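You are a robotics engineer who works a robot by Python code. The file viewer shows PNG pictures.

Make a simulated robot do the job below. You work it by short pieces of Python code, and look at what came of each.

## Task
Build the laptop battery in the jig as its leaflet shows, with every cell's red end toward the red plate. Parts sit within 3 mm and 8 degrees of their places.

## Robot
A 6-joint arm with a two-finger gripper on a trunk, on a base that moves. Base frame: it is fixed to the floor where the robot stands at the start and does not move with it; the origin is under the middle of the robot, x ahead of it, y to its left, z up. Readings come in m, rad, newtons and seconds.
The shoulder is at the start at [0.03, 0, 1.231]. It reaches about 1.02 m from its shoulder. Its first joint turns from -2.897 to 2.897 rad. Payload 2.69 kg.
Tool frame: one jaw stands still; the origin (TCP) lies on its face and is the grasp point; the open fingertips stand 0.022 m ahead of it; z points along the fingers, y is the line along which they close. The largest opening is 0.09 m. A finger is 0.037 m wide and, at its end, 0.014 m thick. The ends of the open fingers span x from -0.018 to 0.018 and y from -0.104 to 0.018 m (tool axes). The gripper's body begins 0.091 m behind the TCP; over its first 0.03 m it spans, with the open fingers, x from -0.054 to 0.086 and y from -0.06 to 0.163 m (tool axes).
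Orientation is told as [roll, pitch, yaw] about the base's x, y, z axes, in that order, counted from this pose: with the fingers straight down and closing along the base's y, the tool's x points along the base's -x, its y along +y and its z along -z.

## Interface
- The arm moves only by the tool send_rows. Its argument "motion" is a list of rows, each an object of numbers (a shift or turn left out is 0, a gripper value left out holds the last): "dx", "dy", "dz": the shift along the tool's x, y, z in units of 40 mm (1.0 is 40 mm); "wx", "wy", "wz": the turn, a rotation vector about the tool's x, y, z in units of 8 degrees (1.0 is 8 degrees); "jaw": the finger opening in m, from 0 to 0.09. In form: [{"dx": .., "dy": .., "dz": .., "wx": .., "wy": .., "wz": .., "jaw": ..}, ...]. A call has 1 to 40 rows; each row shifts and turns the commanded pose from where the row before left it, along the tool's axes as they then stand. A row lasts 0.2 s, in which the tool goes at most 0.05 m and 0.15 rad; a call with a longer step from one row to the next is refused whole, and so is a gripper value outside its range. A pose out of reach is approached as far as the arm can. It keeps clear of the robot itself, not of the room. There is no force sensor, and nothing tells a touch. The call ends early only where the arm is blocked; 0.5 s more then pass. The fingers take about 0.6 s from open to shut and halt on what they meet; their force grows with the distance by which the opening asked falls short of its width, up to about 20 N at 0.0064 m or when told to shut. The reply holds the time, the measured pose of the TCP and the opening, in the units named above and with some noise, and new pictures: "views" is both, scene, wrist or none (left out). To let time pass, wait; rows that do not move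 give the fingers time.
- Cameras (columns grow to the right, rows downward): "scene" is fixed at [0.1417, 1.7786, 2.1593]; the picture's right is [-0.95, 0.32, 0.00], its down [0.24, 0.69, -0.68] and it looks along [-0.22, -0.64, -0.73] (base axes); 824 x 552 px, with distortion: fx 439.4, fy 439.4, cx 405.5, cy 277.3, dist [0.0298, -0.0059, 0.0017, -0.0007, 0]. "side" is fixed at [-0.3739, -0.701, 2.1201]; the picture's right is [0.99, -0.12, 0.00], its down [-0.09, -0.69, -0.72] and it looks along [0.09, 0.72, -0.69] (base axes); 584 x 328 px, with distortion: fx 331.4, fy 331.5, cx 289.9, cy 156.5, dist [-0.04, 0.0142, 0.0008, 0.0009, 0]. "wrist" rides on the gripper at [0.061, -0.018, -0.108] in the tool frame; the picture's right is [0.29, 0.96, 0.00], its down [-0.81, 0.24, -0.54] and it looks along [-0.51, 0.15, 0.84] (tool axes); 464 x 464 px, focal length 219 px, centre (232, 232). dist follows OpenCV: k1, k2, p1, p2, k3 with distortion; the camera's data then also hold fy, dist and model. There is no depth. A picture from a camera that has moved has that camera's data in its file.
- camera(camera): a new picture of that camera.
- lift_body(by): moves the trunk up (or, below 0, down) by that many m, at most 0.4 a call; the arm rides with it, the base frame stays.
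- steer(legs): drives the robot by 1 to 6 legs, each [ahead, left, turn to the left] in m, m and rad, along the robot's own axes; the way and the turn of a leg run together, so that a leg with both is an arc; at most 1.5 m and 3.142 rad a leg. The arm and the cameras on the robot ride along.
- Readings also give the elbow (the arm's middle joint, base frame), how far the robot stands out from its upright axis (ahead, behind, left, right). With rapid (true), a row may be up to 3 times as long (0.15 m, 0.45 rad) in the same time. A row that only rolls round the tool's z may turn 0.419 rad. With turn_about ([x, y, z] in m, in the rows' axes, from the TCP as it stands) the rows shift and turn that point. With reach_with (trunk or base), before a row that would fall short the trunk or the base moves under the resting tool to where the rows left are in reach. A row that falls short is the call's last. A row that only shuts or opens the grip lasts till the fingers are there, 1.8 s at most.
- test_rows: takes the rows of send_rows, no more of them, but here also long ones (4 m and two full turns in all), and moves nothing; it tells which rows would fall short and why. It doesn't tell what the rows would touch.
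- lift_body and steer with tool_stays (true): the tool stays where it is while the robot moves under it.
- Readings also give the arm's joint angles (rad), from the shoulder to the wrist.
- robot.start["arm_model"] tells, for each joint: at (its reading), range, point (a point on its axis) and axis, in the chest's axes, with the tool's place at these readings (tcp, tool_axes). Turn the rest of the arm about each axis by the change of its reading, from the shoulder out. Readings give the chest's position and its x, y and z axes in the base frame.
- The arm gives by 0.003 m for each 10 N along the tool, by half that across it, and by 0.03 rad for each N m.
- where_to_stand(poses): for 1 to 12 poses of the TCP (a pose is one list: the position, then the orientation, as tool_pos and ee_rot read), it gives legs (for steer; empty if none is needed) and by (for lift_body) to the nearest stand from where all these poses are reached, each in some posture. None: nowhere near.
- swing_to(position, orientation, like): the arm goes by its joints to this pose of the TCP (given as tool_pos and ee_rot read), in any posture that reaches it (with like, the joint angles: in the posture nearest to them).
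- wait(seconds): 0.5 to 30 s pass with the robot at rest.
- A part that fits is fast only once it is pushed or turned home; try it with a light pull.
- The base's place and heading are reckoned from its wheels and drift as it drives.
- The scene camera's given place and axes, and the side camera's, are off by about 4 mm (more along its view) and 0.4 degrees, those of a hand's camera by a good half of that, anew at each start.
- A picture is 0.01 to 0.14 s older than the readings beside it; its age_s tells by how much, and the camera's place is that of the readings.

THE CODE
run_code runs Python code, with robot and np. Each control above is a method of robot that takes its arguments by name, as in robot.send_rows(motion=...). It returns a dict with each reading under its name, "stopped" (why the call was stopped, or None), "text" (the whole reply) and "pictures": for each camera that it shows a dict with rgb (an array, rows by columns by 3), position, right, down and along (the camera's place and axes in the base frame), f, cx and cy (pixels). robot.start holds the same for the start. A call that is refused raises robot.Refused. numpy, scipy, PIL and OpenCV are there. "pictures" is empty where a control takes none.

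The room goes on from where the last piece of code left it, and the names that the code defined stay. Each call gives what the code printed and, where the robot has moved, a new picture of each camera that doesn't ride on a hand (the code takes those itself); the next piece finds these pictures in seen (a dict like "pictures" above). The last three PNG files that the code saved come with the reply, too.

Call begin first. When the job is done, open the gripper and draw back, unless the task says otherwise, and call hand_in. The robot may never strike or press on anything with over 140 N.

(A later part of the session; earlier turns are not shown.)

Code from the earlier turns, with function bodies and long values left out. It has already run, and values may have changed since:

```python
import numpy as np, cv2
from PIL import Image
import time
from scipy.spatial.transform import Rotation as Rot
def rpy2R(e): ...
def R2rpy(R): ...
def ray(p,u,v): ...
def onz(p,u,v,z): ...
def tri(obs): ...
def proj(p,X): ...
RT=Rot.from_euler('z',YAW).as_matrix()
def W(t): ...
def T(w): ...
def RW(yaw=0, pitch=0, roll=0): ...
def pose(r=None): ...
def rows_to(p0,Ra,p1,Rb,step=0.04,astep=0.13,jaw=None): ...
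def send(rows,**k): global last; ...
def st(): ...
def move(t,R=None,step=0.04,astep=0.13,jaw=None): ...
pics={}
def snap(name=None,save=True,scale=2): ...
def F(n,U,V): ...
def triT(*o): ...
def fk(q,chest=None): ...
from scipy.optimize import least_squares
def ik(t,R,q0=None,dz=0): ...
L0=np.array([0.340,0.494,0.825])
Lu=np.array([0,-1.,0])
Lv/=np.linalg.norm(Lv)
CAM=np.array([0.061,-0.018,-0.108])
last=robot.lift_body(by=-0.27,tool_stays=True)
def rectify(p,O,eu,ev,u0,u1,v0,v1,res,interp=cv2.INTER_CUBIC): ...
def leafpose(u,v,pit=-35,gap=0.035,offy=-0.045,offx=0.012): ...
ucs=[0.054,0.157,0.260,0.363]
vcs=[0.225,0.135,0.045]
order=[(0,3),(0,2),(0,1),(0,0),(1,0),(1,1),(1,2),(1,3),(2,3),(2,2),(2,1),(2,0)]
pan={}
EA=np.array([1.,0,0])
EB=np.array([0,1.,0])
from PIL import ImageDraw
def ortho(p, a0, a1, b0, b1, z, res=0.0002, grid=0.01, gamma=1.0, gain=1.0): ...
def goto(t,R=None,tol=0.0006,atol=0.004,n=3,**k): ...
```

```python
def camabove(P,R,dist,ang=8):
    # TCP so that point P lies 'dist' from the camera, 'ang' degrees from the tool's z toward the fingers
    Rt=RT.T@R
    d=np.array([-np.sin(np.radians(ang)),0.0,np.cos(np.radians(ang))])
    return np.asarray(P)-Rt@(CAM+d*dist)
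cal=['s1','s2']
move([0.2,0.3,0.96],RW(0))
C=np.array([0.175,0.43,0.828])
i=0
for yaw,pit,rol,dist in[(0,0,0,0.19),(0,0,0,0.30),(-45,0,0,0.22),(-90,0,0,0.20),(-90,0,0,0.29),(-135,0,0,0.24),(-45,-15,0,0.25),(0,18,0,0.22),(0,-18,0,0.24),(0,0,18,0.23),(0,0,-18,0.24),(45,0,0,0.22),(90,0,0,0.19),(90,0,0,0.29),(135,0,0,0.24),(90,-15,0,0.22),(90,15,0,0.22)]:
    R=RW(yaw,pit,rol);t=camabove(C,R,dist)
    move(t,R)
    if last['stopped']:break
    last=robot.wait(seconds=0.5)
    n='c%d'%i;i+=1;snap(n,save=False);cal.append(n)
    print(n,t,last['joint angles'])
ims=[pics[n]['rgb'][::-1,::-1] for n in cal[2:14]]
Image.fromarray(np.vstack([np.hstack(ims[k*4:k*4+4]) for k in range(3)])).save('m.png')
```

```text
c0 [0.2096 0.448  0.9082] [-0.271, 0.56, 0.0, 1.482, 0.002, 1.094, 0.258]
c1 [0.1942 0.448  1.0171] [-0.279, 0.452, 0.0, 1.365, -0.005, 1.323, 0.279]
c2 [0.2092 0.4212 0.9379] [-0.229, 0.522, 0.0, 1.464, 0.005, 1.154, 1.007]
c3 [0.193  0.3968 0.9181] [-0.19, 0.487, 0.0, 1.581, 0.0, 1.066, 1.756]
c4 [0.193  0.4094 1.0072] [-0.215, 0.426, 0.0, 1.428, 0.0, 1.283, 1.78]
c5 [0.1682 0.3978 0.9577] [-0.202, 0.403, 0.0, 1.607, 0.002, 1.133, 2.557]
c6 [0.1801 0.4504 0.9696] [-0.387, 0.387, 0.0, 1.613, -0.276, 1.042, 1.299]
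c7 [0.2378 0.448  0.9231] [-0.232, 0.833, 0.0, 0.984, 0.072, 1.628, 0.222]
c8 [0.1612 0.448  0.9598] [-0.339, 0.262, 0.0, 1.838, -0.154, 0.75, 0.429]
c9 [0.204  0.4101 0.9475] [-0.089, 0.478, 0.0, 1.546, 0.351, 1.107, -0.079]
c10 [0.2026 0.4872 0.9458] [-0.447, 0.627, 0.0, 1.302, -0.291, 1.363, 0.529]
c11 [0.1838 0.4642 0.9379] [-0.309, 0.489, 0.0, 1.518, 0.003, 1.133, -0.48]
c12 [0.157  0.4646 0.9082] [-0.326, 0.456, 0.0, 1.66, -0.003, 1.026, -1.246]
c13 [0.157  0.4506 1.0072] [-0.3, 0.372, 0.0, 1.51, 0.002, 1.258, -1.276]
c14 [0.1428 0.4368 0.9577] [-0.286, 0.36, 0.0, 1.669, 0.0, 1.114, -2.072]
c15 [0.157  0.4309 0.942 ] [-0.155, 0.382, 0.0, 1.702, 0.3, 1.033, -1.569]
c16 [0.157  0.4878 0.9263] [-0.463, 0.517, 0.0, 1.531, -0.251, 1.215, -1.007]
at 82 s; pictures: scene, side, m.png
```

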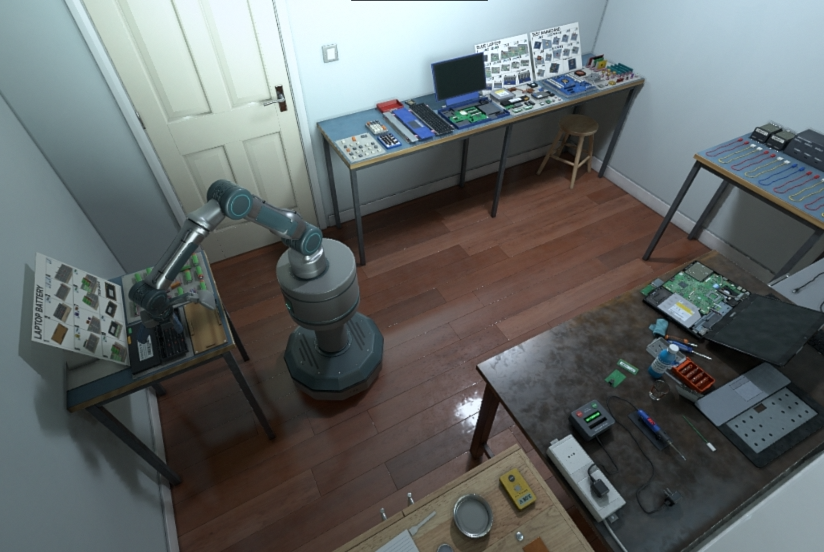

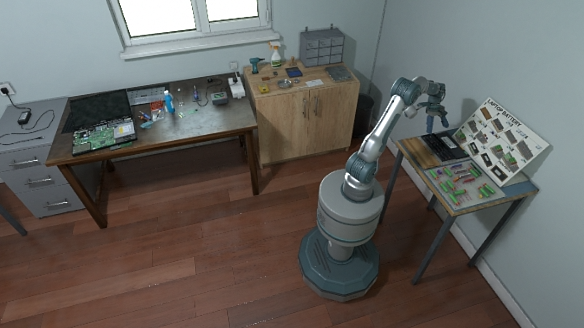

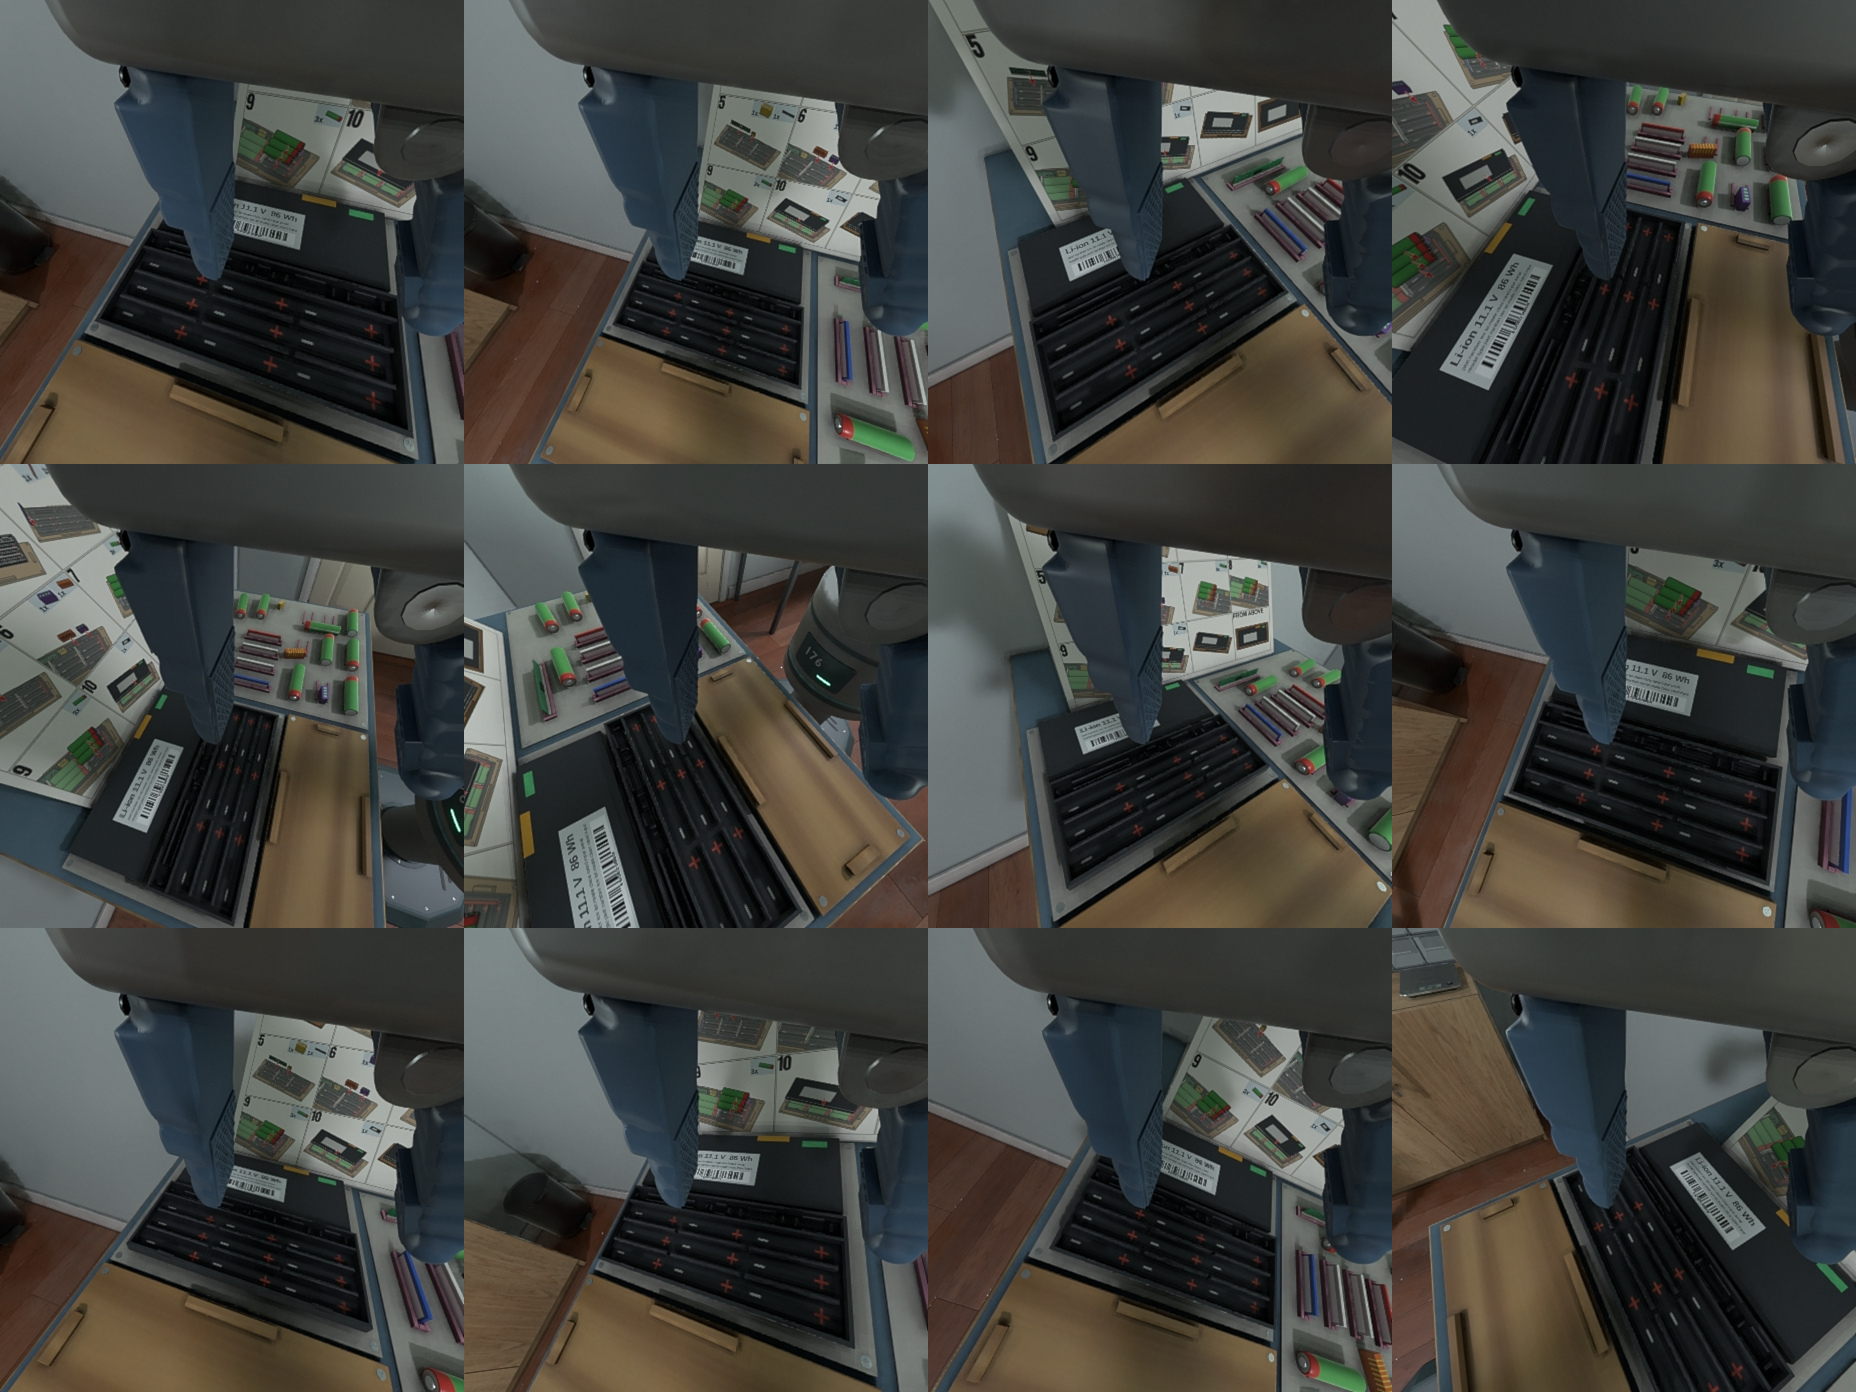

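```python
from scipy import ndimage as ndi
gm=np.zeros((928,928),np.uint8)
cv2.fillPoly(gm,[np.array([(80,0),(130,90),(235,135),(225,210),(315,400),(325,455),(365,465),(385,540),(425,566),(445,556),(472,480),(474,172),(740,208),(745,320),(790,358),(828,365),(822,438),(788,445),(790,620),(830,668),(880,676),(928,655),(928,0)])],1)
GM=cv2.resize(gm,(464,464),interpolation=cv2.INTER_NEAREST)[::-1,::-1].astype(bool)
feats={}
for i,a in enumerate((0.1615,0.184,0.2068)):
    for j,b in enumerate((0.475,0.4035,0.332)):
        feats['p%d%d'%(i,j)]=('plus',np.array([a,b,0.83]))
        feats['m%d%d'%(i,j)]=('minus',np.array([a,b+0.047,0.83]))
feats['green']=('green',np.array([0.324,0.339,0.83]));feats['orange']=('orange',np.array([0.331,0.384,0.83]))
for n,(a,b) in dict(j1=(0.128,0.545),j2=(0.128,0.307),j3=(0.03,0.307),j4=(0.03,0.545)).items(): feats[n]=('screw',np.array([a,b,0.828]))
def detect(p,kind,X,mask=GM):
    ha,hb={'plus':(.011,.011),'minus':(.008,.012),'green':(.010,.019),'orange':(.008,.025),'screw':(.008,.008)}[kind]
    cs=proj(p,W(np.array([X+[sa*ha*.7,sb*hb*.7,0] for sa in(-1,0,1) for sb in(-1,0,1)])))
    if cs.min()<2 or cs.max()>461 or mask[cs[:,1].astype(int),cs[:,0].astype(int)].any(): return None
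    res=0.0002
    im=rectify(p,np.array([0,0,X[2]]),-EB,EA,-X[1]-hb,-X[1]+hb,X[0]-ha,X[0]+ha,res,cv2.INTER_LINEAR).astype(float)
    r,g,b=im[...,0],im[...,1],im[...,2]
    sc_={'plus':r-(g+b)/2,'minus':np.minimum(np.minimum(r,g),b),'green':g-(r+b)/2,'orange':r-b,'screw':b-0.75*r}[kind]
    sc_=ndi.gaussian_filter(sc_,1.5);bg=np.median(sc_) if kind not in('green','orange') else np.percentile(sc_,20)
    lo=0.5
    cen=sc_[sc_.shape[0]//4:-sc_.shape[0]//4,sc_.shape[1]//4:-sc_.shape[1]//4]
    pk=cen.max()
    if pk-bg<14: return None
    m=sc_>bg+lo*(pk-bg);lab,n=ndi.label(m)
    iy,ix=np.unravel_index(cen.argmax(),cen.shape);l=lab[iy+sc_.shape[0]//4,ix+sc_.shape[1]//4];m=lab==l
    if m[0].any() or m[-1].any() or m[:,0].any() or m[:,-1].any(): return None
    area=m.sum()*res*res*1e6
    if not {'plus':18,'minus':10,'green':150,'orange':200,'screw':18}[kind]<area<{'plus':70,'minus':45,'green':300,'orange':420,'screw':50}[kind]: return None
    w=np.clip(sc_-bg-0.3*(pk-bg),0,0.4*(pk-bg))*ndi.binary_dilation(m,iterations=4)
    cy,cx=ndi.center_of_mass(w)
    P=np.array([X[0]+ha-(cy+.5)*res,X[1]+hb-(cx+.5)*res,X[2]])
    return proj(p,W(P))
def getobs(names,feats):
    o=[]
    for n in names:
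        for k,(kind,X) in feats.items():
            uv=detect(pics[n],kind,X)
            if uv is not None:o.append((n,k,uv))
    return o
obs=getobs(cal,feats);print(len(obs))
# nominal mount from reported camera and tool poses
def camR(p): return np.array([p['right'],p['down'],p['along']]).T
ms=[(pics[n]['tool'][1].T@(pics[n]['position']-pics[n]['tool'][0]),Rot.from_matrix(pics[n]['tool'][1].T@camR(pics[n])).as_rotvec()) for n in cal]
mp=np.array([m[0] for m in ms]);mr=np.array([m[1] for m in ms]);print(mp.mean(0),mp.std(0),mr.mean(0),mr.std(0))
CP0=mp.mean(0);CR0=Rot.from_rotvec(mr.mean(0)).as_matrix()
def corr(p,x,d=None):
    R=camR(p);pos=np.array(p['position'])+R@x[:3];R=R@Rot.from_rotvec(x[3:6]).as_matrix()
    if d is not None: pos=pos+d[:3];R=Rot.from_rotvec(d[3:]).as_matrix()@R
    return dict(p,position=pos,right=R[:,0],down=R[:,1],along=R[:,2],f=p['f']*(1+x[6]),cx=p['cx']+x[7],cy=p['cy']+x[8])
def BA(obs,feats,sp=0.0003,sr=0.001,intr=1.0):
    ks=sorted({o[1] for o in obs});ns=sorted({o[0] for o in obs})
    grp={n:([ks.index(o[1]) for o in obs if o[0]==n],np.array([o[2] for o in obs if o[0]==n])) for n in ns}
    def f(x):
        P=x[9:9+3*len(ks)].reshape(-1,3);D=x[9+3*len(ks):].reshape(-1,6);r=[]
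        for i,n in enumerate(ns):
            r.append((proj(corr(pics[n],x[:9],D[i]),W(P[grp[n][0]]))-grp[n][1]).ravel()/0.25)
        r+= [(D/np.r_[[sp]*3,[sr]*3]).ravel(),x[:9]/np.r_[[.003]*3,[.005]*3,.003*intr,.5*intr,.5*intr]]
        return np.concatenate(r)
    x0=np.r_[np.zeros(9),np.ravel([feats[k][1] for k in ks]),np.zeros(6*len(ns))]
    o=least_squares(f,x0,loss='soft_l1',x_scale='jac');x=o.x
    cov=np.linalg.inv(o.jac.T@o.jac)
    print('px rms',np.sqrt(np.mean(o.fun[:2*len(obs)]**2))*.25,'x',x[:9],'sd',np.sqrt(np.diag(cov))[:9])
    return x[:9],dict(zip(ks,x[9:9+3*len(ks)].reshape(-1,3))),dict(zip(ns,x[9+3*len(ks):].reshape(-1,6)))
XC,P,D=BA(obs,feats)
for k in P: feats[k]=(feats[k][0],P[k])
obs=getobs(cal,feats);print(len(obs))
XC,P,D=BA(obs,feats)
for k in P: print(k,P[k],sum(o[1]==k for o in obs))
for n in D: print(n,(D[n]*1000).round(2))
```

```text
353
[ 0.0604 -0.0183 -0.1085] [0.0011 0.0007 0.0009] [-0.4853 -0.3611  1.242 ] [0.0015 0.0013 0.0012]
px rms 0.09387174853778642 x [-0.0024  0.0017 -0.0028  0.0011 -0.0013 -0.0009 -0.0003 -0.1144 -0.0577] sd [0.0003 0.0006 0.0009 0.0013 0.0015 0.0022 0.0019 0.1898 0.2896]
343
px rms 0.09114438194542986 x [-0.0025  0.0017 -0.0028  0.0012 -0.0009 -0.0013  0.0003 -0.1099 -0.0322] sd [0.0003 0.0006 0.0009 0.0014 0.0015 0.0023 0.002  0.1989 0.2946]
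green [0.3219 0.3381 0.8371] 11
j1 [0.1277 0.5432 0.8307] 10
j2 [0.1275 0.3052 0.8305] 7
j3 [0.0297 0.3054 0.8309] 4
j4 [0.0297 0.5432 0.8309] 3
m00 [0.1626 0.5175 0.8367] 16
m01 [0.1625 0.4475 0.8369] 19
m02 [0.1624 0.3775 0.837 ] 17
m10 [0.1849 0.5174 0.837 ] 15
m11 [0.1847 0.4475 0.837 ] 19
m12 [0.1846 0.3775 0.8369] 18
m20 [0.207  0.5174 0.8371] 15
m21 [0.2069 0.4475 0.8368] 18
m22 [0.2068 0.3775 0.837 ] 18
orange [0.3289 0.3816 0.8365] 7
p00 [0.1629 0.4713 0.8371] 18
p01 [0.1625 0.4013 0.8371] 18
p02 [0.1627 0.3315 0.8371] 13
p10 [0.1852 0.4713 0.8368] 18
p11 [0.1847 0.4013 0.8371] 19
p12 [0.185  0.3313 0.8369] 14
p20 [0.2073 0.4713 0.8368] 15
p21 [0.2069 0.4013 0.8372] 18
p22 [0.2072 0.3314 0.8371] 13
c0 [-0.07  0.29  0.51  0.65 -0.16 -0.93]
c1 [ 0.61  0.09 -0.21  0.36 -0.71  0.41]
c10 [-0.03 -0.41  0.01 -0.36  0.28 -0.65]
c11 [-0.29 -0.3  -0.12 -0.61  0.58 -0.48]
c12 [ 0.52  1.27 -0.2   0.56 -0.59  0.17]
c13 [ 0.12  0.16 -0.13  0.38 -0.45 -0.17]
c14 [-0.55 -0.08  0.41 -0.11  1.2   1.72]
c15 [ 0.19 -0.01 -0.12 -0.43 -0.52  0.03]
c16 [ 0.11  0.11 -0.21  0.32 -0.23 -1.85]
c2 [-1.07  0.02 -0.02  0.29  0.99 -0.41]
c3 [ 0.65 -0.26 -0.2  -0.38 -0.37 -0.19]
c4 [-0.44  0.09  0.59  0.06  0.58  0.16]
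c5 [ 0.24 -0.8  -0.21 -0.76 -0.18 -0.74]
c6 [ 0.04  0.06 -0.21  0.37  0.09  1.5 ]
c7 [ 0.26  0.38  1.16  0.59 -0.21  0.25]
c8 [-0.43 -0.33 -0.12 -1.27  0.44 -0.43]
c9 [ 0.25  0.99  0.79  1.37 -0.83  1.18]
s1 [-0.33 -0.21 -0.05 -0.54  0.4   0.89]
s2 [-0.32 -0.11  0.26 -0.17  0.18 -0.57]
at 82 s; pictures: none, as the robot has not moved
```

```python
t0=time.time()
A=[];B=[];Q=[];Cc=[]
for i in range(20):
    r=robot.wait(seconds=0.5);p,R=pose(r);A.append(np.r_[p,r['ee_rot']]);Q.append(r['joint angles']);Cc.append(r['chest position'])
print(time.time()-t0);t0=time.time()
for i in range(20):
    p=robot.camera(camera='wrist')['pictures']['wrist'];B.append(np.r_[p['position'],Rot.from_matrix(camR(p)).as_rotvec()])
print(time.time()-t0)
A=np.array(A);B=np.array(B)
print(A.mean(0),A.std(0)*1000);print(B.mean(0),B.std(0)*1000);print(np.std(Q,0)*1000,np.std(Cc,0)*1000)
print(A[:8]);print(B[:8])
```

```text
5.621127605438232
8.700811862945557
[ 0.6044  0.6537  0.926  -0.006   0.257   1.724 ] [0.     0.0218 0.     0.     0.     0.    ]
[ 0.6264  0.6248  1.0467  0.6344 -2.9057 -0.4398] [0. 0. 0. 0. 0. 0.]
[0. 0. 0. 0. 0. 0. 0.] [0. 0. 0.]
[[ 0.6044  0.6538  0.926  -0.006   0.257   1.724 ]
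 [ 0.6044  0.6537  0.926  -0.006   0.257   1.724 ]
 [ 0.6044  0.6537  0.926  -0.006   0.257   1.724 ]
 [ 0.6044  0.6537  0.926  -0.006   0.257   1.724 ]
 [ 0.6044  0.6537  0.926  -0.006   0.257   1.724 ]
 [ 0.6044  0.6537  0.926  -0.006   0.257   1.724 ]
 [ 0.6044  0.6537  0.926  -0.006   0.257   1.724 ]
 [ 0.6044  0.6537  0.926  -0.006   0.257   1.724 ]]
[[ 0.6264  0.6248  1.0467  0.6344 -2.9057 -0.4398]
 [ 0.6264  0.6248  1.0467  0.6344 -2.9057 -0.4398]
 [ 0.6264  0.6248  1.0467  0.6344 -2.9057 -0.4398]
 [ 0.6264  0.6248  1.0467  0.6344 -2.9057 -0.4398]
 [ 0.6264  0.6248  1.0467  0.6344 -2.9057 -0.4398]
 [ 0.6264  0.6248  1.0467  0.6344 -2.9057 -0.4398]
 [ 0.6264  0.6248  1.0467  0.6344 -2.9057 -0.4398]
 [ 0.6264  0.6248  1.0467  0.6344 -2.9057 -0.4398]]
at 92 s; pictures: scene, side
```

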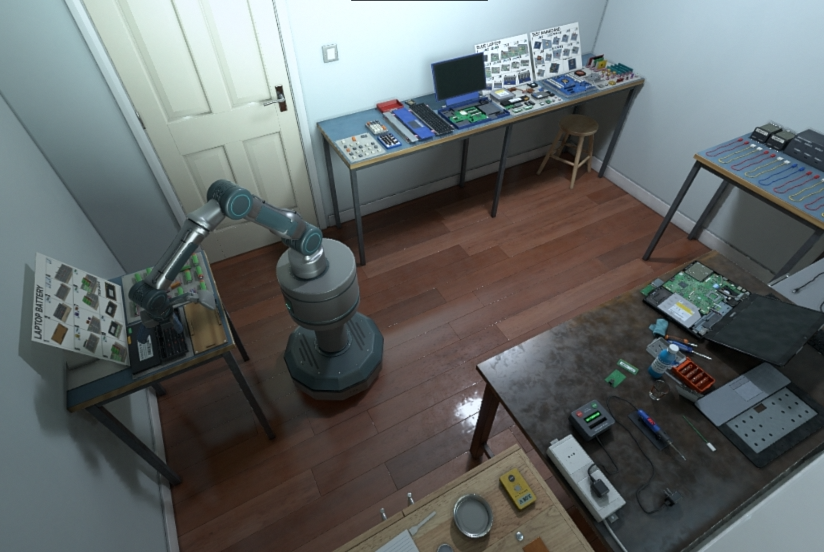

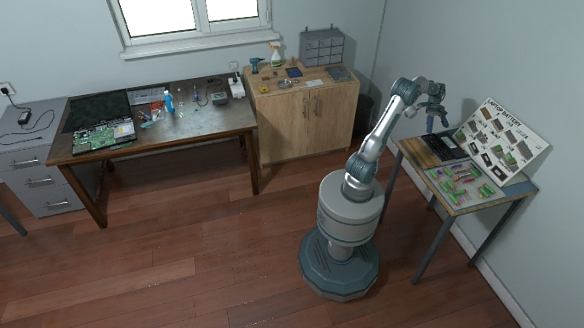

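```python
def pnp(p,feats,mask=GM,sp=0.002,sr=0.005):
    q=corr(p,XC)
    o=[(X,detect(q,kind,X,mask)) for k,(kind,X) in feats.items()]
    o=[(X,uv) for X,uv in o if uv is not None]
    Pp=W(np.array([a for a,b in o]));UV=np.array([b for a,b in o])
    f=lambda d:np.r_[(proj(corr(p,XC,d),Pp)-UV).ravel()/0.12,d[:3]/sp,d[3:]/sr]
    r=least_squares(f,np.zeros(6),loss='soft_l1',x_scale=1e-3)
    return corr(p,XC,r.x),r.x,len(o)
for k in P: feats[k]=(feats[k][0],P[k])
CPt=CP0+CR0@XC[:3];CRt=CR0@Rot.from_rotvec(XC[3:6]).as_matrix();print(CPt)
def toolfromcam(q):
    R=camR(q)@CRt.T;return q['position']-R@CPt,R
move([0.21,0.448,0.915],RW(0))
def rep():
    p=snap();q,d,n=pnp(p,feats)
    a,Ra=pose();b,Rb=toolfromcam(corr(p,XC));c,Rc=toolfromcam(q);e,Re=fk(last['joint angles'])
    g=lambda x,R:np.r_[T(x)*1000,R2rpy(RT.T@R)*1000]
    return np.array([g(a,Ra),g(b,Rb),g(e,Re),g(c,Rc)])
log=[]
for i in range(12):
    ax=['dx','dy','dz'][i%3];sg=-0.5 if (ax=='dz' or i%2) else 0.5
    send([{ax:sg}]);send([{ax:-sg}])
    log.append(rep())
log=np.array(log)
for j,n in enumerate(['reading','camera','fk','marks']):print(n,log[:,j].mean(0).round(2),log[:,j].std(0).round(2),'vs marks',(log[:,j]-log[:,3]).std(0).round(2))
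print(log[:,3].round(2))
```

```text
[ 0.0598 -0.0207 -0.1118]
reading [209.91 448.25 914.46  -0.33   3.17   1.67] [0.56 0.49 0.97 0.75 1.77 0.75] vs marks [0.51 0.61 0.6  0.79 1.05 0.74]
camera [210.15 448.2  914.28   0.86   2.99   1.72] [0.36 0.65 0.81 1.4  0.89 0.71] vs marks [0.36 0.35 0.92 0.92 1.37 0.71]
fk [206.13 448.8  916.27   0.68   1.09   2.3 ] [0.67 0.72 0.74 0.77 1.22 0.74] vs marks [0.63 0.6  0.52 0.85 0.91 0.77]
marks [210.13 448.25 914.63   0.93   2.94   1.39] [0.3  0.48 0.82 1.09 1.47 0.21] vs marks [0. 0. 0. 0. 0. 0.]
[[210.48 447.21 913.74   0.66   5.7    1.17]
 [210.14 448.11 914.62   1.19   2.06   1.4 ]
 [209.42 449.22 913.77   0.26   3.52   1.44]
 [210.16 448.38 916.28   1.36   2.03   1.59]
 [209.88 448.2  914.78   0.43   2.33   1.27]
 [210.26 448.17 914.56   0.84   3.12   1.44]
 [210.05 448.03 913.59   0.29   4.95   1.04]
 [210.29 448.42 914.08  -1.24   2.79   1.41]
 [210.36 448.93 914.55   1.47   3.35   1.68]
 [210.09 448.21 915.95   1.79  -0.3    1.73]
 [209.91 447.89 915.31   3.57   2.1    1.07]
 [210.58 448.22 914.29   0.56   3.65   1.46]]
at 113 s; pictures: scene, side
```

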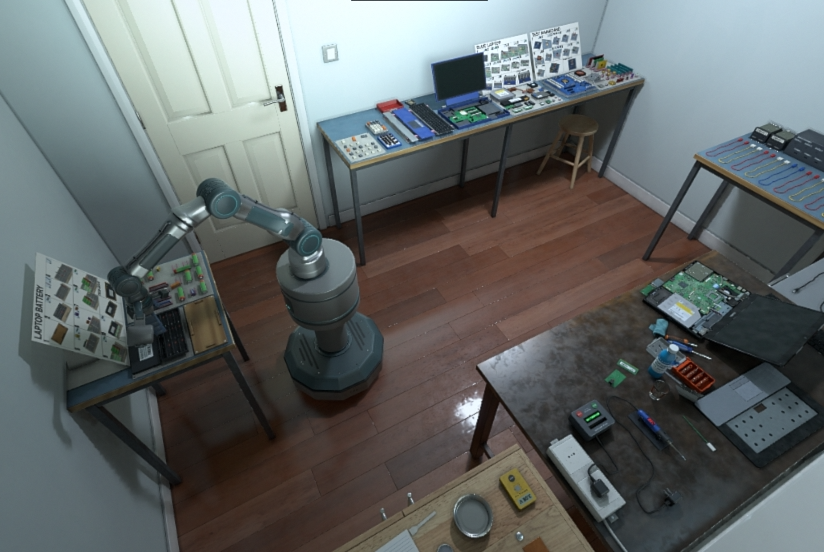

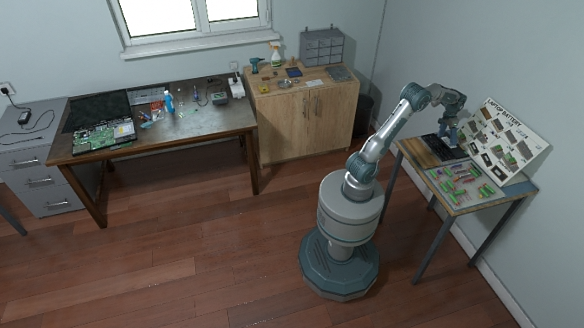

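```python
m=log[:,[0,1,3]].mean((0,1));CMD=[W(m[:3]/1000),RT@rpy2R(m[3:]/1000)]
def send(rows,**k):
    global last
    for i in range(0,len(rows),40):
        rs=rows[i:i+40]
        last=robot.send_rows(motion=rs,**k)
        for r_ in rs:
            CMD[0]=CMD[0]+CMD[1]@(0.04*np.array([r_.get(a,0) for a in('dx','dy','dz')]))
            CMD[1]=CMD[1]@Rot.from_rotvec(np.radians(8)*np.array([r_.get(a,0) for a in('wx','wy','wz')])).as_matrix()
        if last['stopped']:
            print('STOPPED',last['stopped']);CMD[0],CMD[1]=pose();raise RuntimeError('stopped')
    return last
def move(t,R=None,step=0.04,astep=0.13,jaw=None):
    return send(rows_to(CMD[0],CMD[1],W(t),CMD[1] if R is None else R,step,astep,jaw))
def cur(): return T(CMD[0])
def st(tag=''):
    p,R=pose();print(tag,'cmd',(cur()*1000).round(1),'err',((T(p)-cur())*1000).round(1),'rpy',np.degrees(R2rpy(RT.T@R)).round(1),'w',last['width'])
def snap(name=None,save=False,scale=2):
    p=robot.camera(camera='wrist')['pictures']['wrist']
    p['tool']=pose();p['width']=last['width'];p['cmd']=(CMD[0].copy(),CMD[1].copy())
    if name:
        pics[name]=p
        if save: Image.fromarray(p['rgb'][::-1,::-1]).resize((464*scale,464*scale),Image.LANCZOS).save(name+'.png')
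    return p
cp={n:corr(pics[n],XC,D[n]) for n in D}
def multi(ps,a0,a1,b0,b1,z,res=0.0002,mask=GM):
    ims=[]
    for p in ps:
        im=rectify(p,np.array([0,0,z]),-EB,EA,-b1,-b0,a0,a1,res).astype(float)
        mk=rectify(dict(p,rgb=(~mask).astype(np.uint8)*255),np.array([0,0,z]),-EB,EA,-b1,-b0,a0,a1,res,cv2.INTER_NEAREST)>0
        im[~mk]=np.nan;ims.append(im)
    return np.array(ims)
def annot(im,a0,a1,b0,b1,res,grid=0.01,gamma=1,gain=1):
    im=Image.fromarray((np.clip(np.nan_to_num(im)/255.*gain,0,1)**gamma*255).astype(np.uint8));d=ImageDraw.Draw(im)
    for a in np.arange(np.ceil(a0/grid)*grid,a1,grid):
        y=(a1-a)/res;d.line([(0,y),(8,y)],fill=(255,255,0));d.text((10,y-5),'%.0f'%(a*1000),fill=(255,255,0))
    for b in np.arange(np.ceil(b0/grid)*grid,b1,grid):
        x=(b1-b)/res;d.line([(x,0),(x,8)],fill=(255,255,0));d.text((x-8,10),'%.0f'%(b*1000),fill=(255,255,0))
        for a in np.arange(np.ceil(a0/grid)*grid,a1,grid):
            y=(a1-a)/res;d.point([(x,y),(x+1,y),(x-1,y),(x,y+1),(x,y-1)],fill=(0,255,255))
    return im
import warnings;warnings.filterwarnings('ignore')
for z,n in((0.837,'o1'),(0.843,'o2')):
    ims=multi(list(cp.values()),0.135,0.255,0.30,0.55,z,res=0.00017)
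    annot(np.nanmean(ims,0),0.135,0.255,0.30,0.55,0.00017,gamma=0.7,gain=2.5).save(n+'.png')
def show(p,name,gain=2.2,gamma=0.7,crop=(0,464,0,464),scale=3):
    im=p['rgb'][::-1,::-1][crop[0]:crop[1],crop[2]:crop[3]]
    im=(np.clip(im/255.*gain,0,1)**gamma*255).astype(np.uint8)
    Image.fromarray(im).resize((im.shape[1]*scale,im.shape[0]*scale),Image.LANCZOS).save(name+'.png')
show(pics['c12'],'o3',crop=(180,464,0,464))
```

```text
at 113 s; pictures: o1.png, o2.png, o3.png
```

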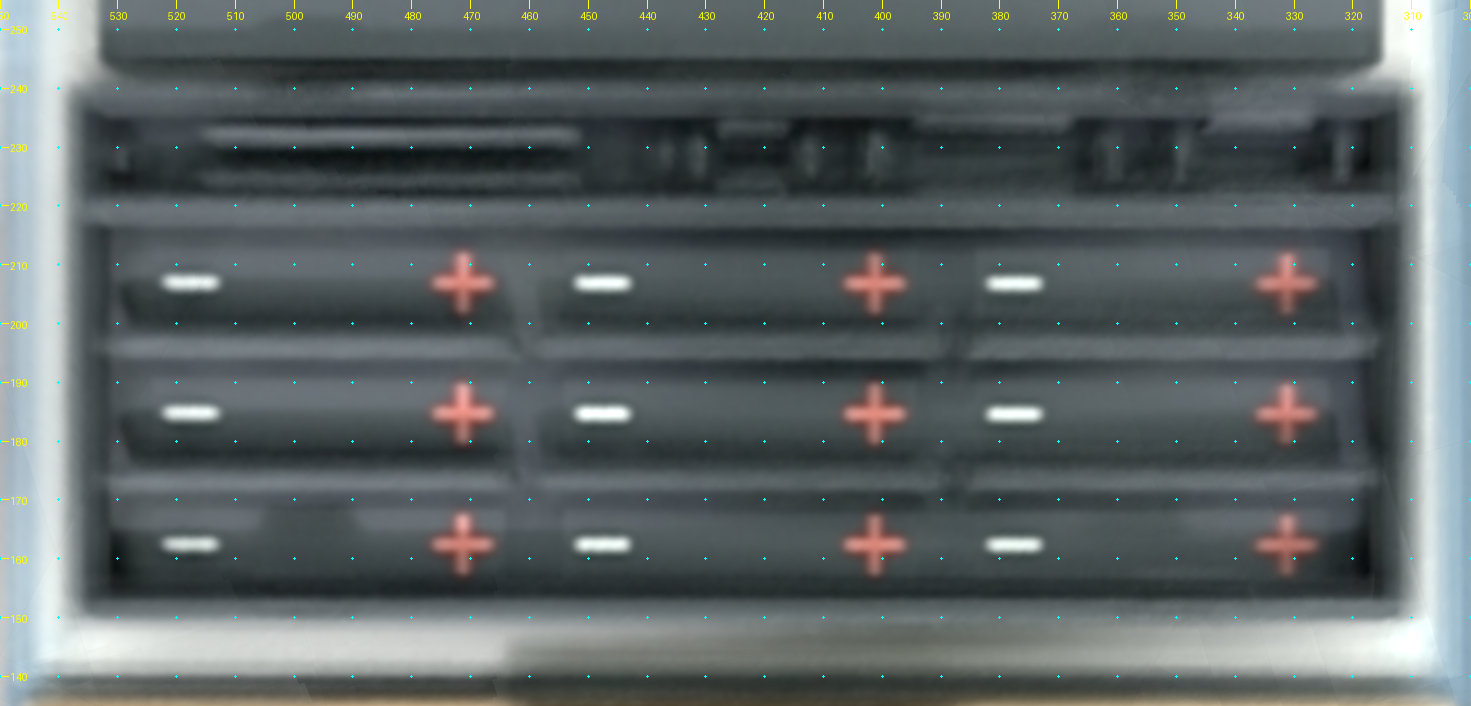

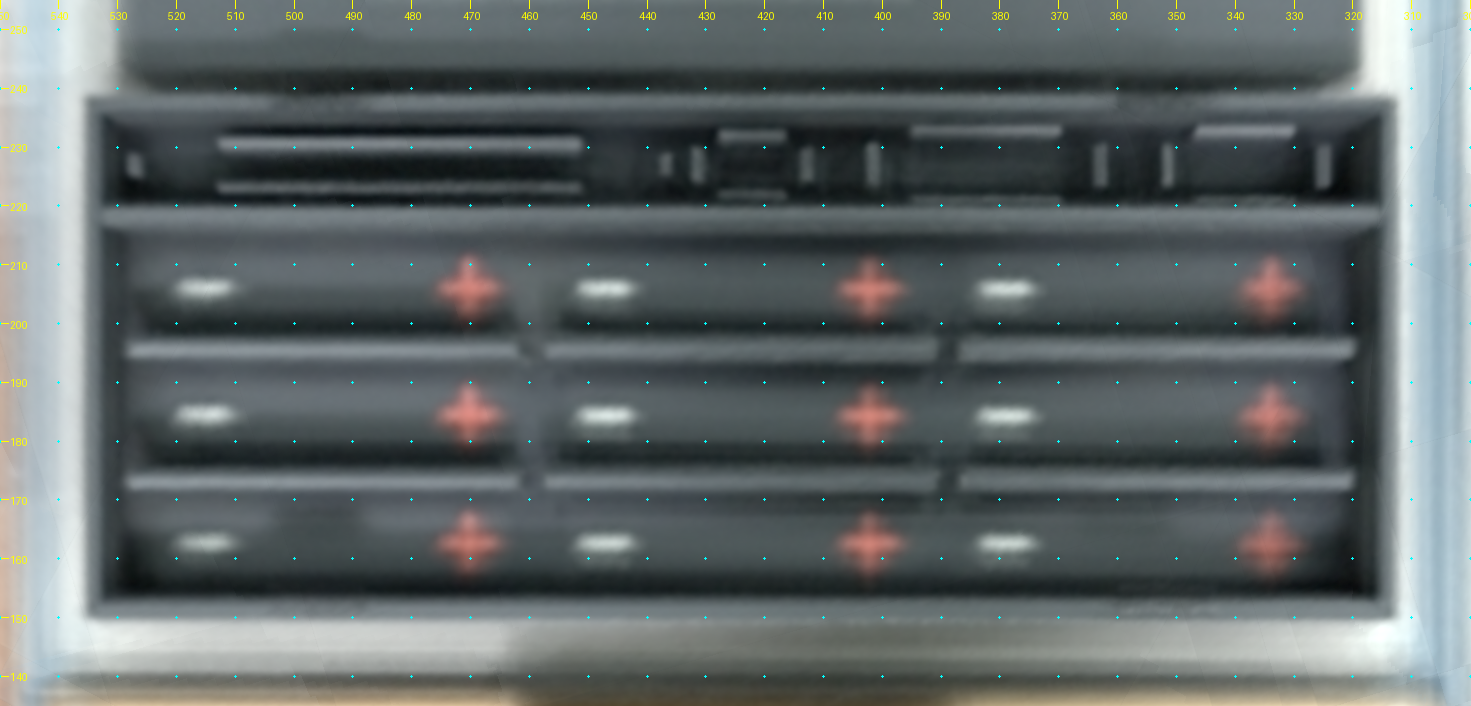

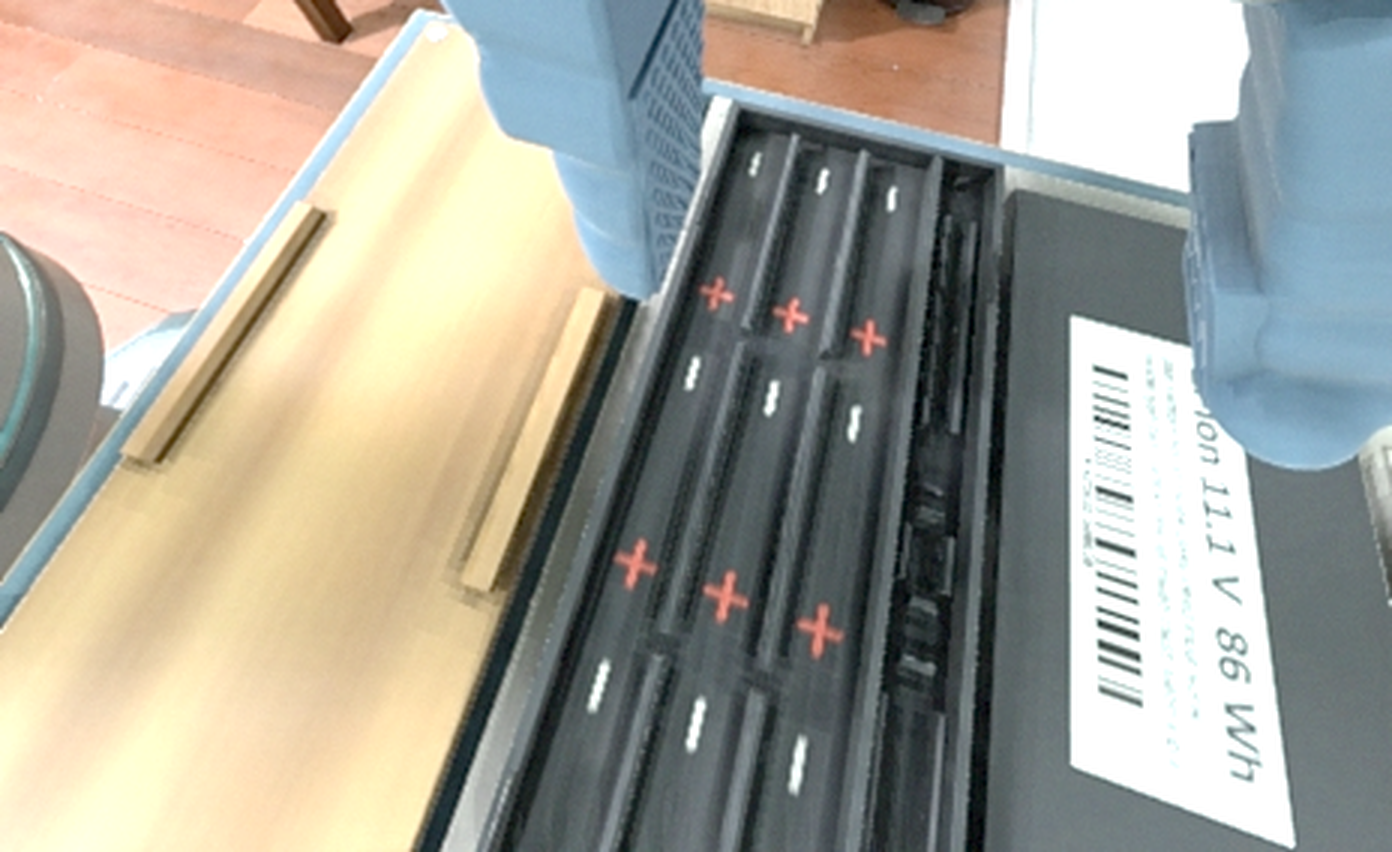

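```python
out=[]
for z in (0.841,0.846,0.849):
    ims=multi(list(cp.values()),0.145,0.245,0.30,0.55,z,res=0.00018)
    out.append(np.array(annot(np.nanmean(ims,0),0.145,0.245,0.30,0.55,0.00018,gamma=0.8,gain=3)))
Image.fromarray(np.vstack(out)).save('o1.png')
ims=multi(list(cp.values()),0.235,0.345,0.30,0.55,0.837,res=0.00018)
annot(np.nanmean(ims,0),0.235,0.345,0.30,0.55,0.00018,gamma=0.8,gain=1.8).save('o2.png')
show(pics['c8'],'o3',crop=(230,464,40,464))
```

```text
at 113 s; pictures: o1.png, o2.png, o3.png
```

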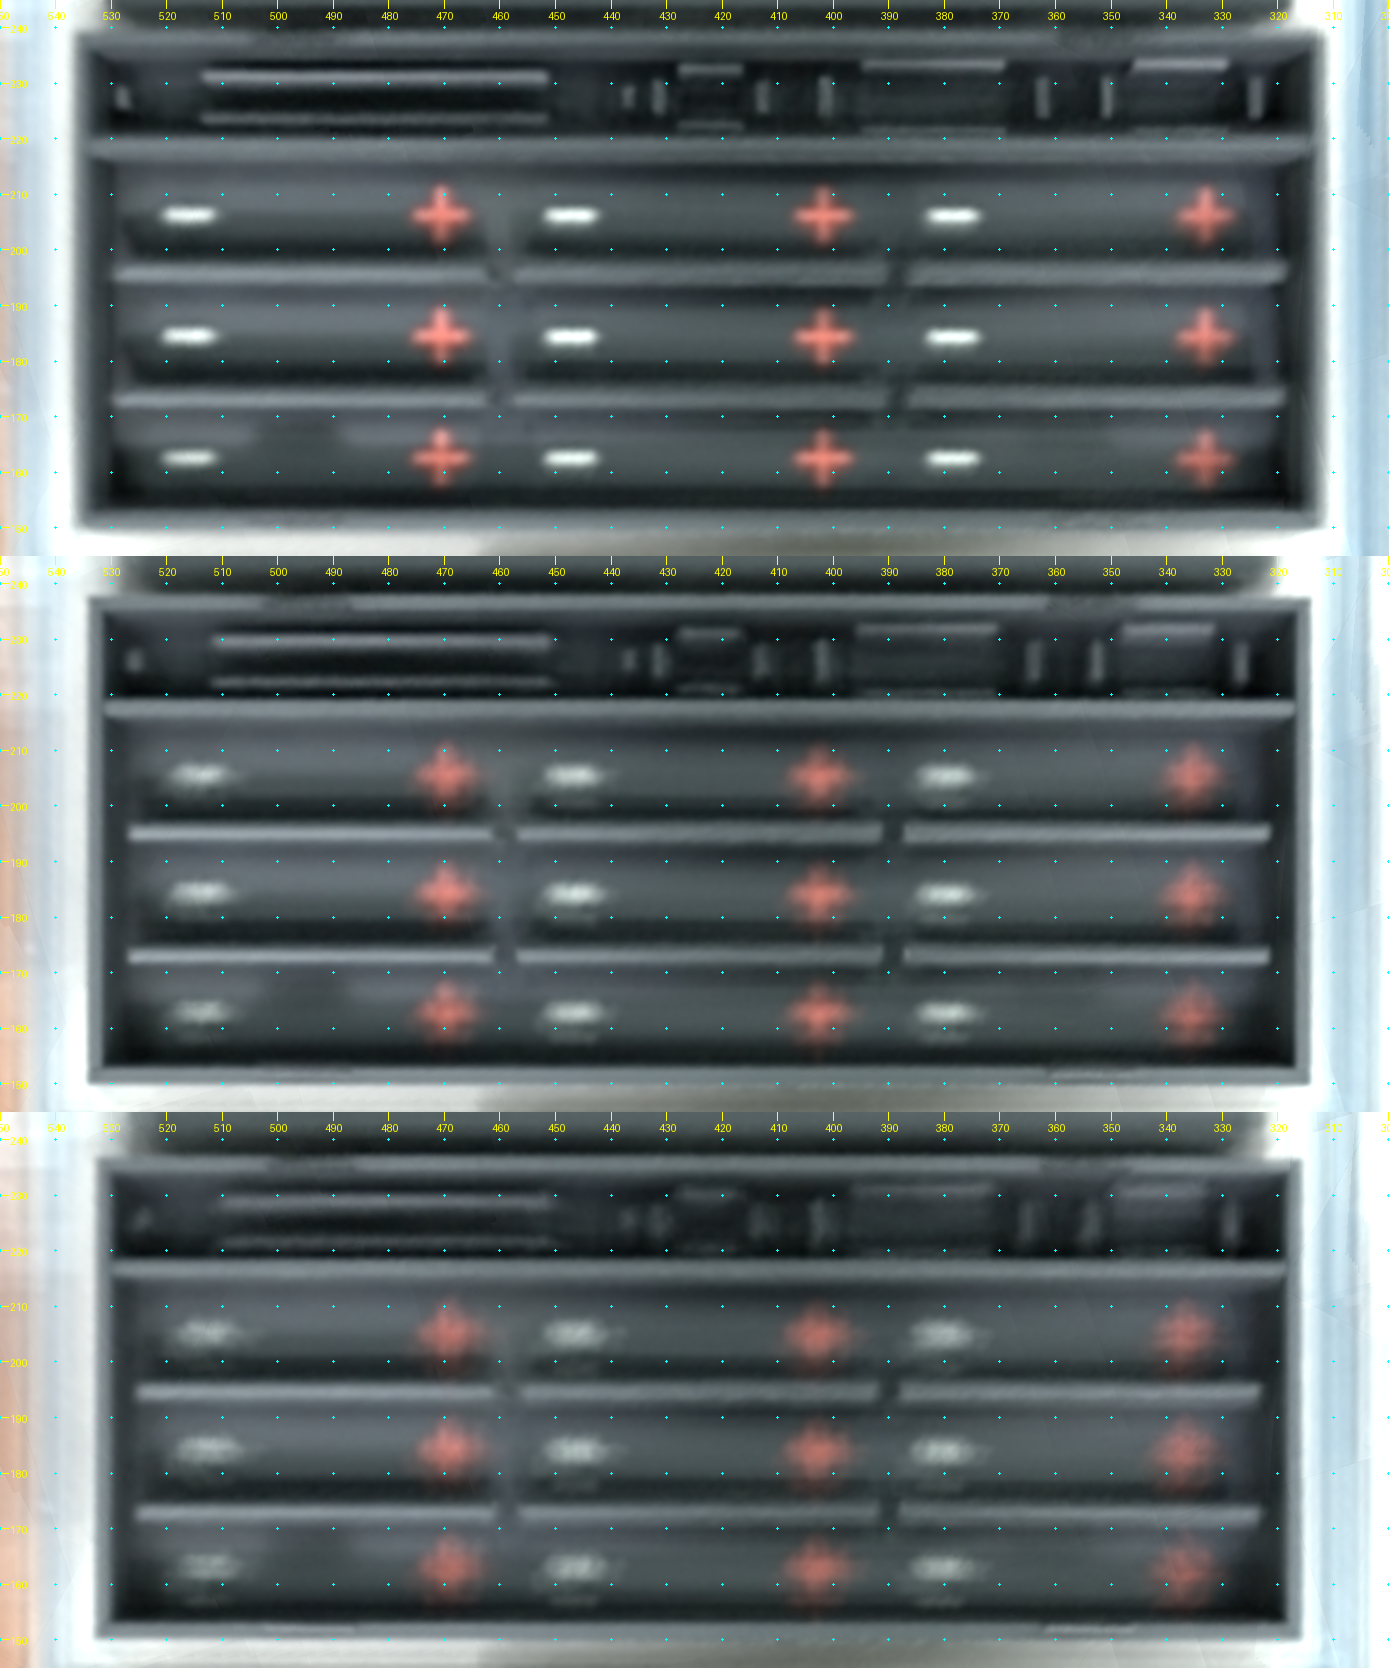

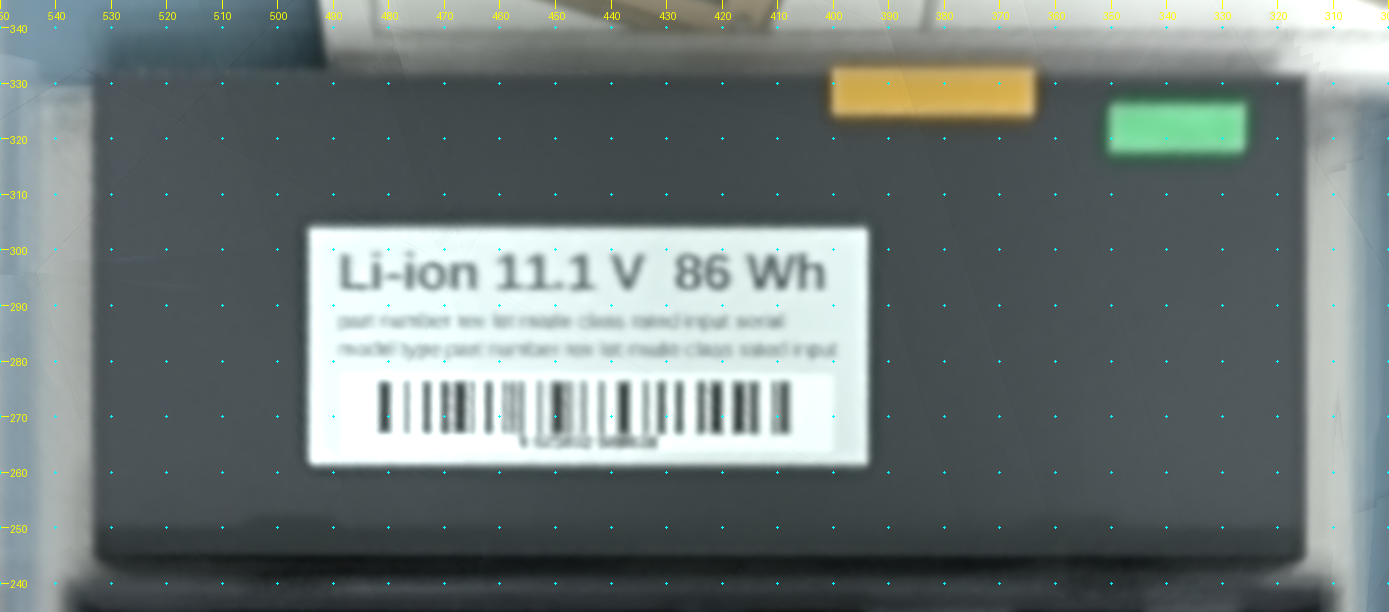

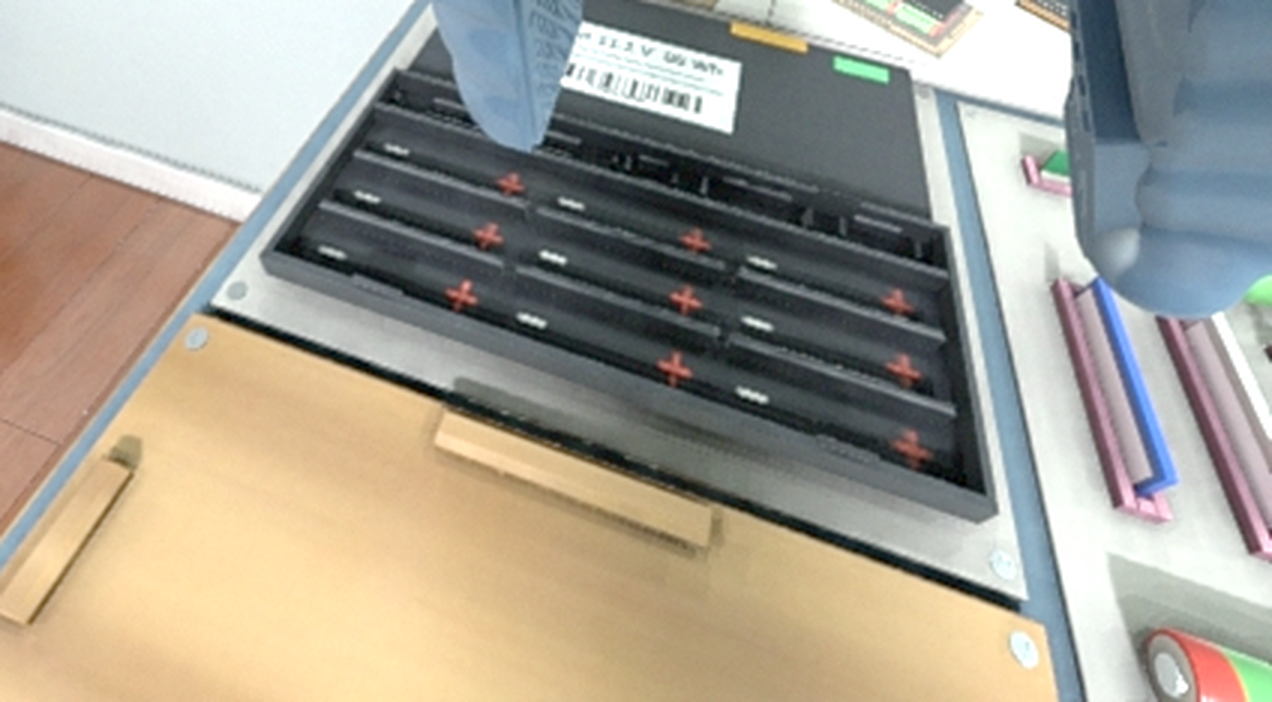

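```python
move([0.09,0.44,0.90],RW(0))
ims=[]
def toolproj(X):
    Xc=(np.asarray(X,float)-CPt)@CRt
    return np.stack([232+XC[7]+219.1*Xc[...,0]/Xc[...,2],232+XC[8]+219.1*Xc[...,1]/Xc[...,2]],-1)
def jaw(w,n=1):
    send([{'jaw':float(w)}]+[{}]*n);return last['width']
for w in (0.09,0.06,0.04,0.02,0.01,0.0):
    print(w,jaw(w,2));p=snap('f%d'%(w*1000))
    im=Image.fromarray((np.clip(p['rgb'][::-1,::-1][60:360,150:464]/255*1.5,0,1)**0.7*255).astype(np.uint8)).resize((628,600),Image.LANCZOS)
    d=ImageDraw.Draw(im)
    for y in (0,-w):
        for z in (0.022,0.0,-0.02):
            uv=(464-toolproj([[-0.018,y,z],[0,y,z],[0.018,y,z]])-[150,60])*2
            d.line([tuple(a) for a in uv],fill=(255,0,0) if y==0 else (255,255,0));d.ellipse([*(uv[1]-2),*(uv[1]+2)],fill=(255,0,0))
    ims.append(np.array(im))
Image.fromarray(np.vstack([np.hstack(ims[:3]),np.hstack(ims[3:])])).save('m.png')
```

```text
0.09 0.0899
0.06 0.06
0.04 0.04
0.02 0.0198
0.01 0.01
0.0 0.0
at 121 s; pictures: scene, side, m.png
```

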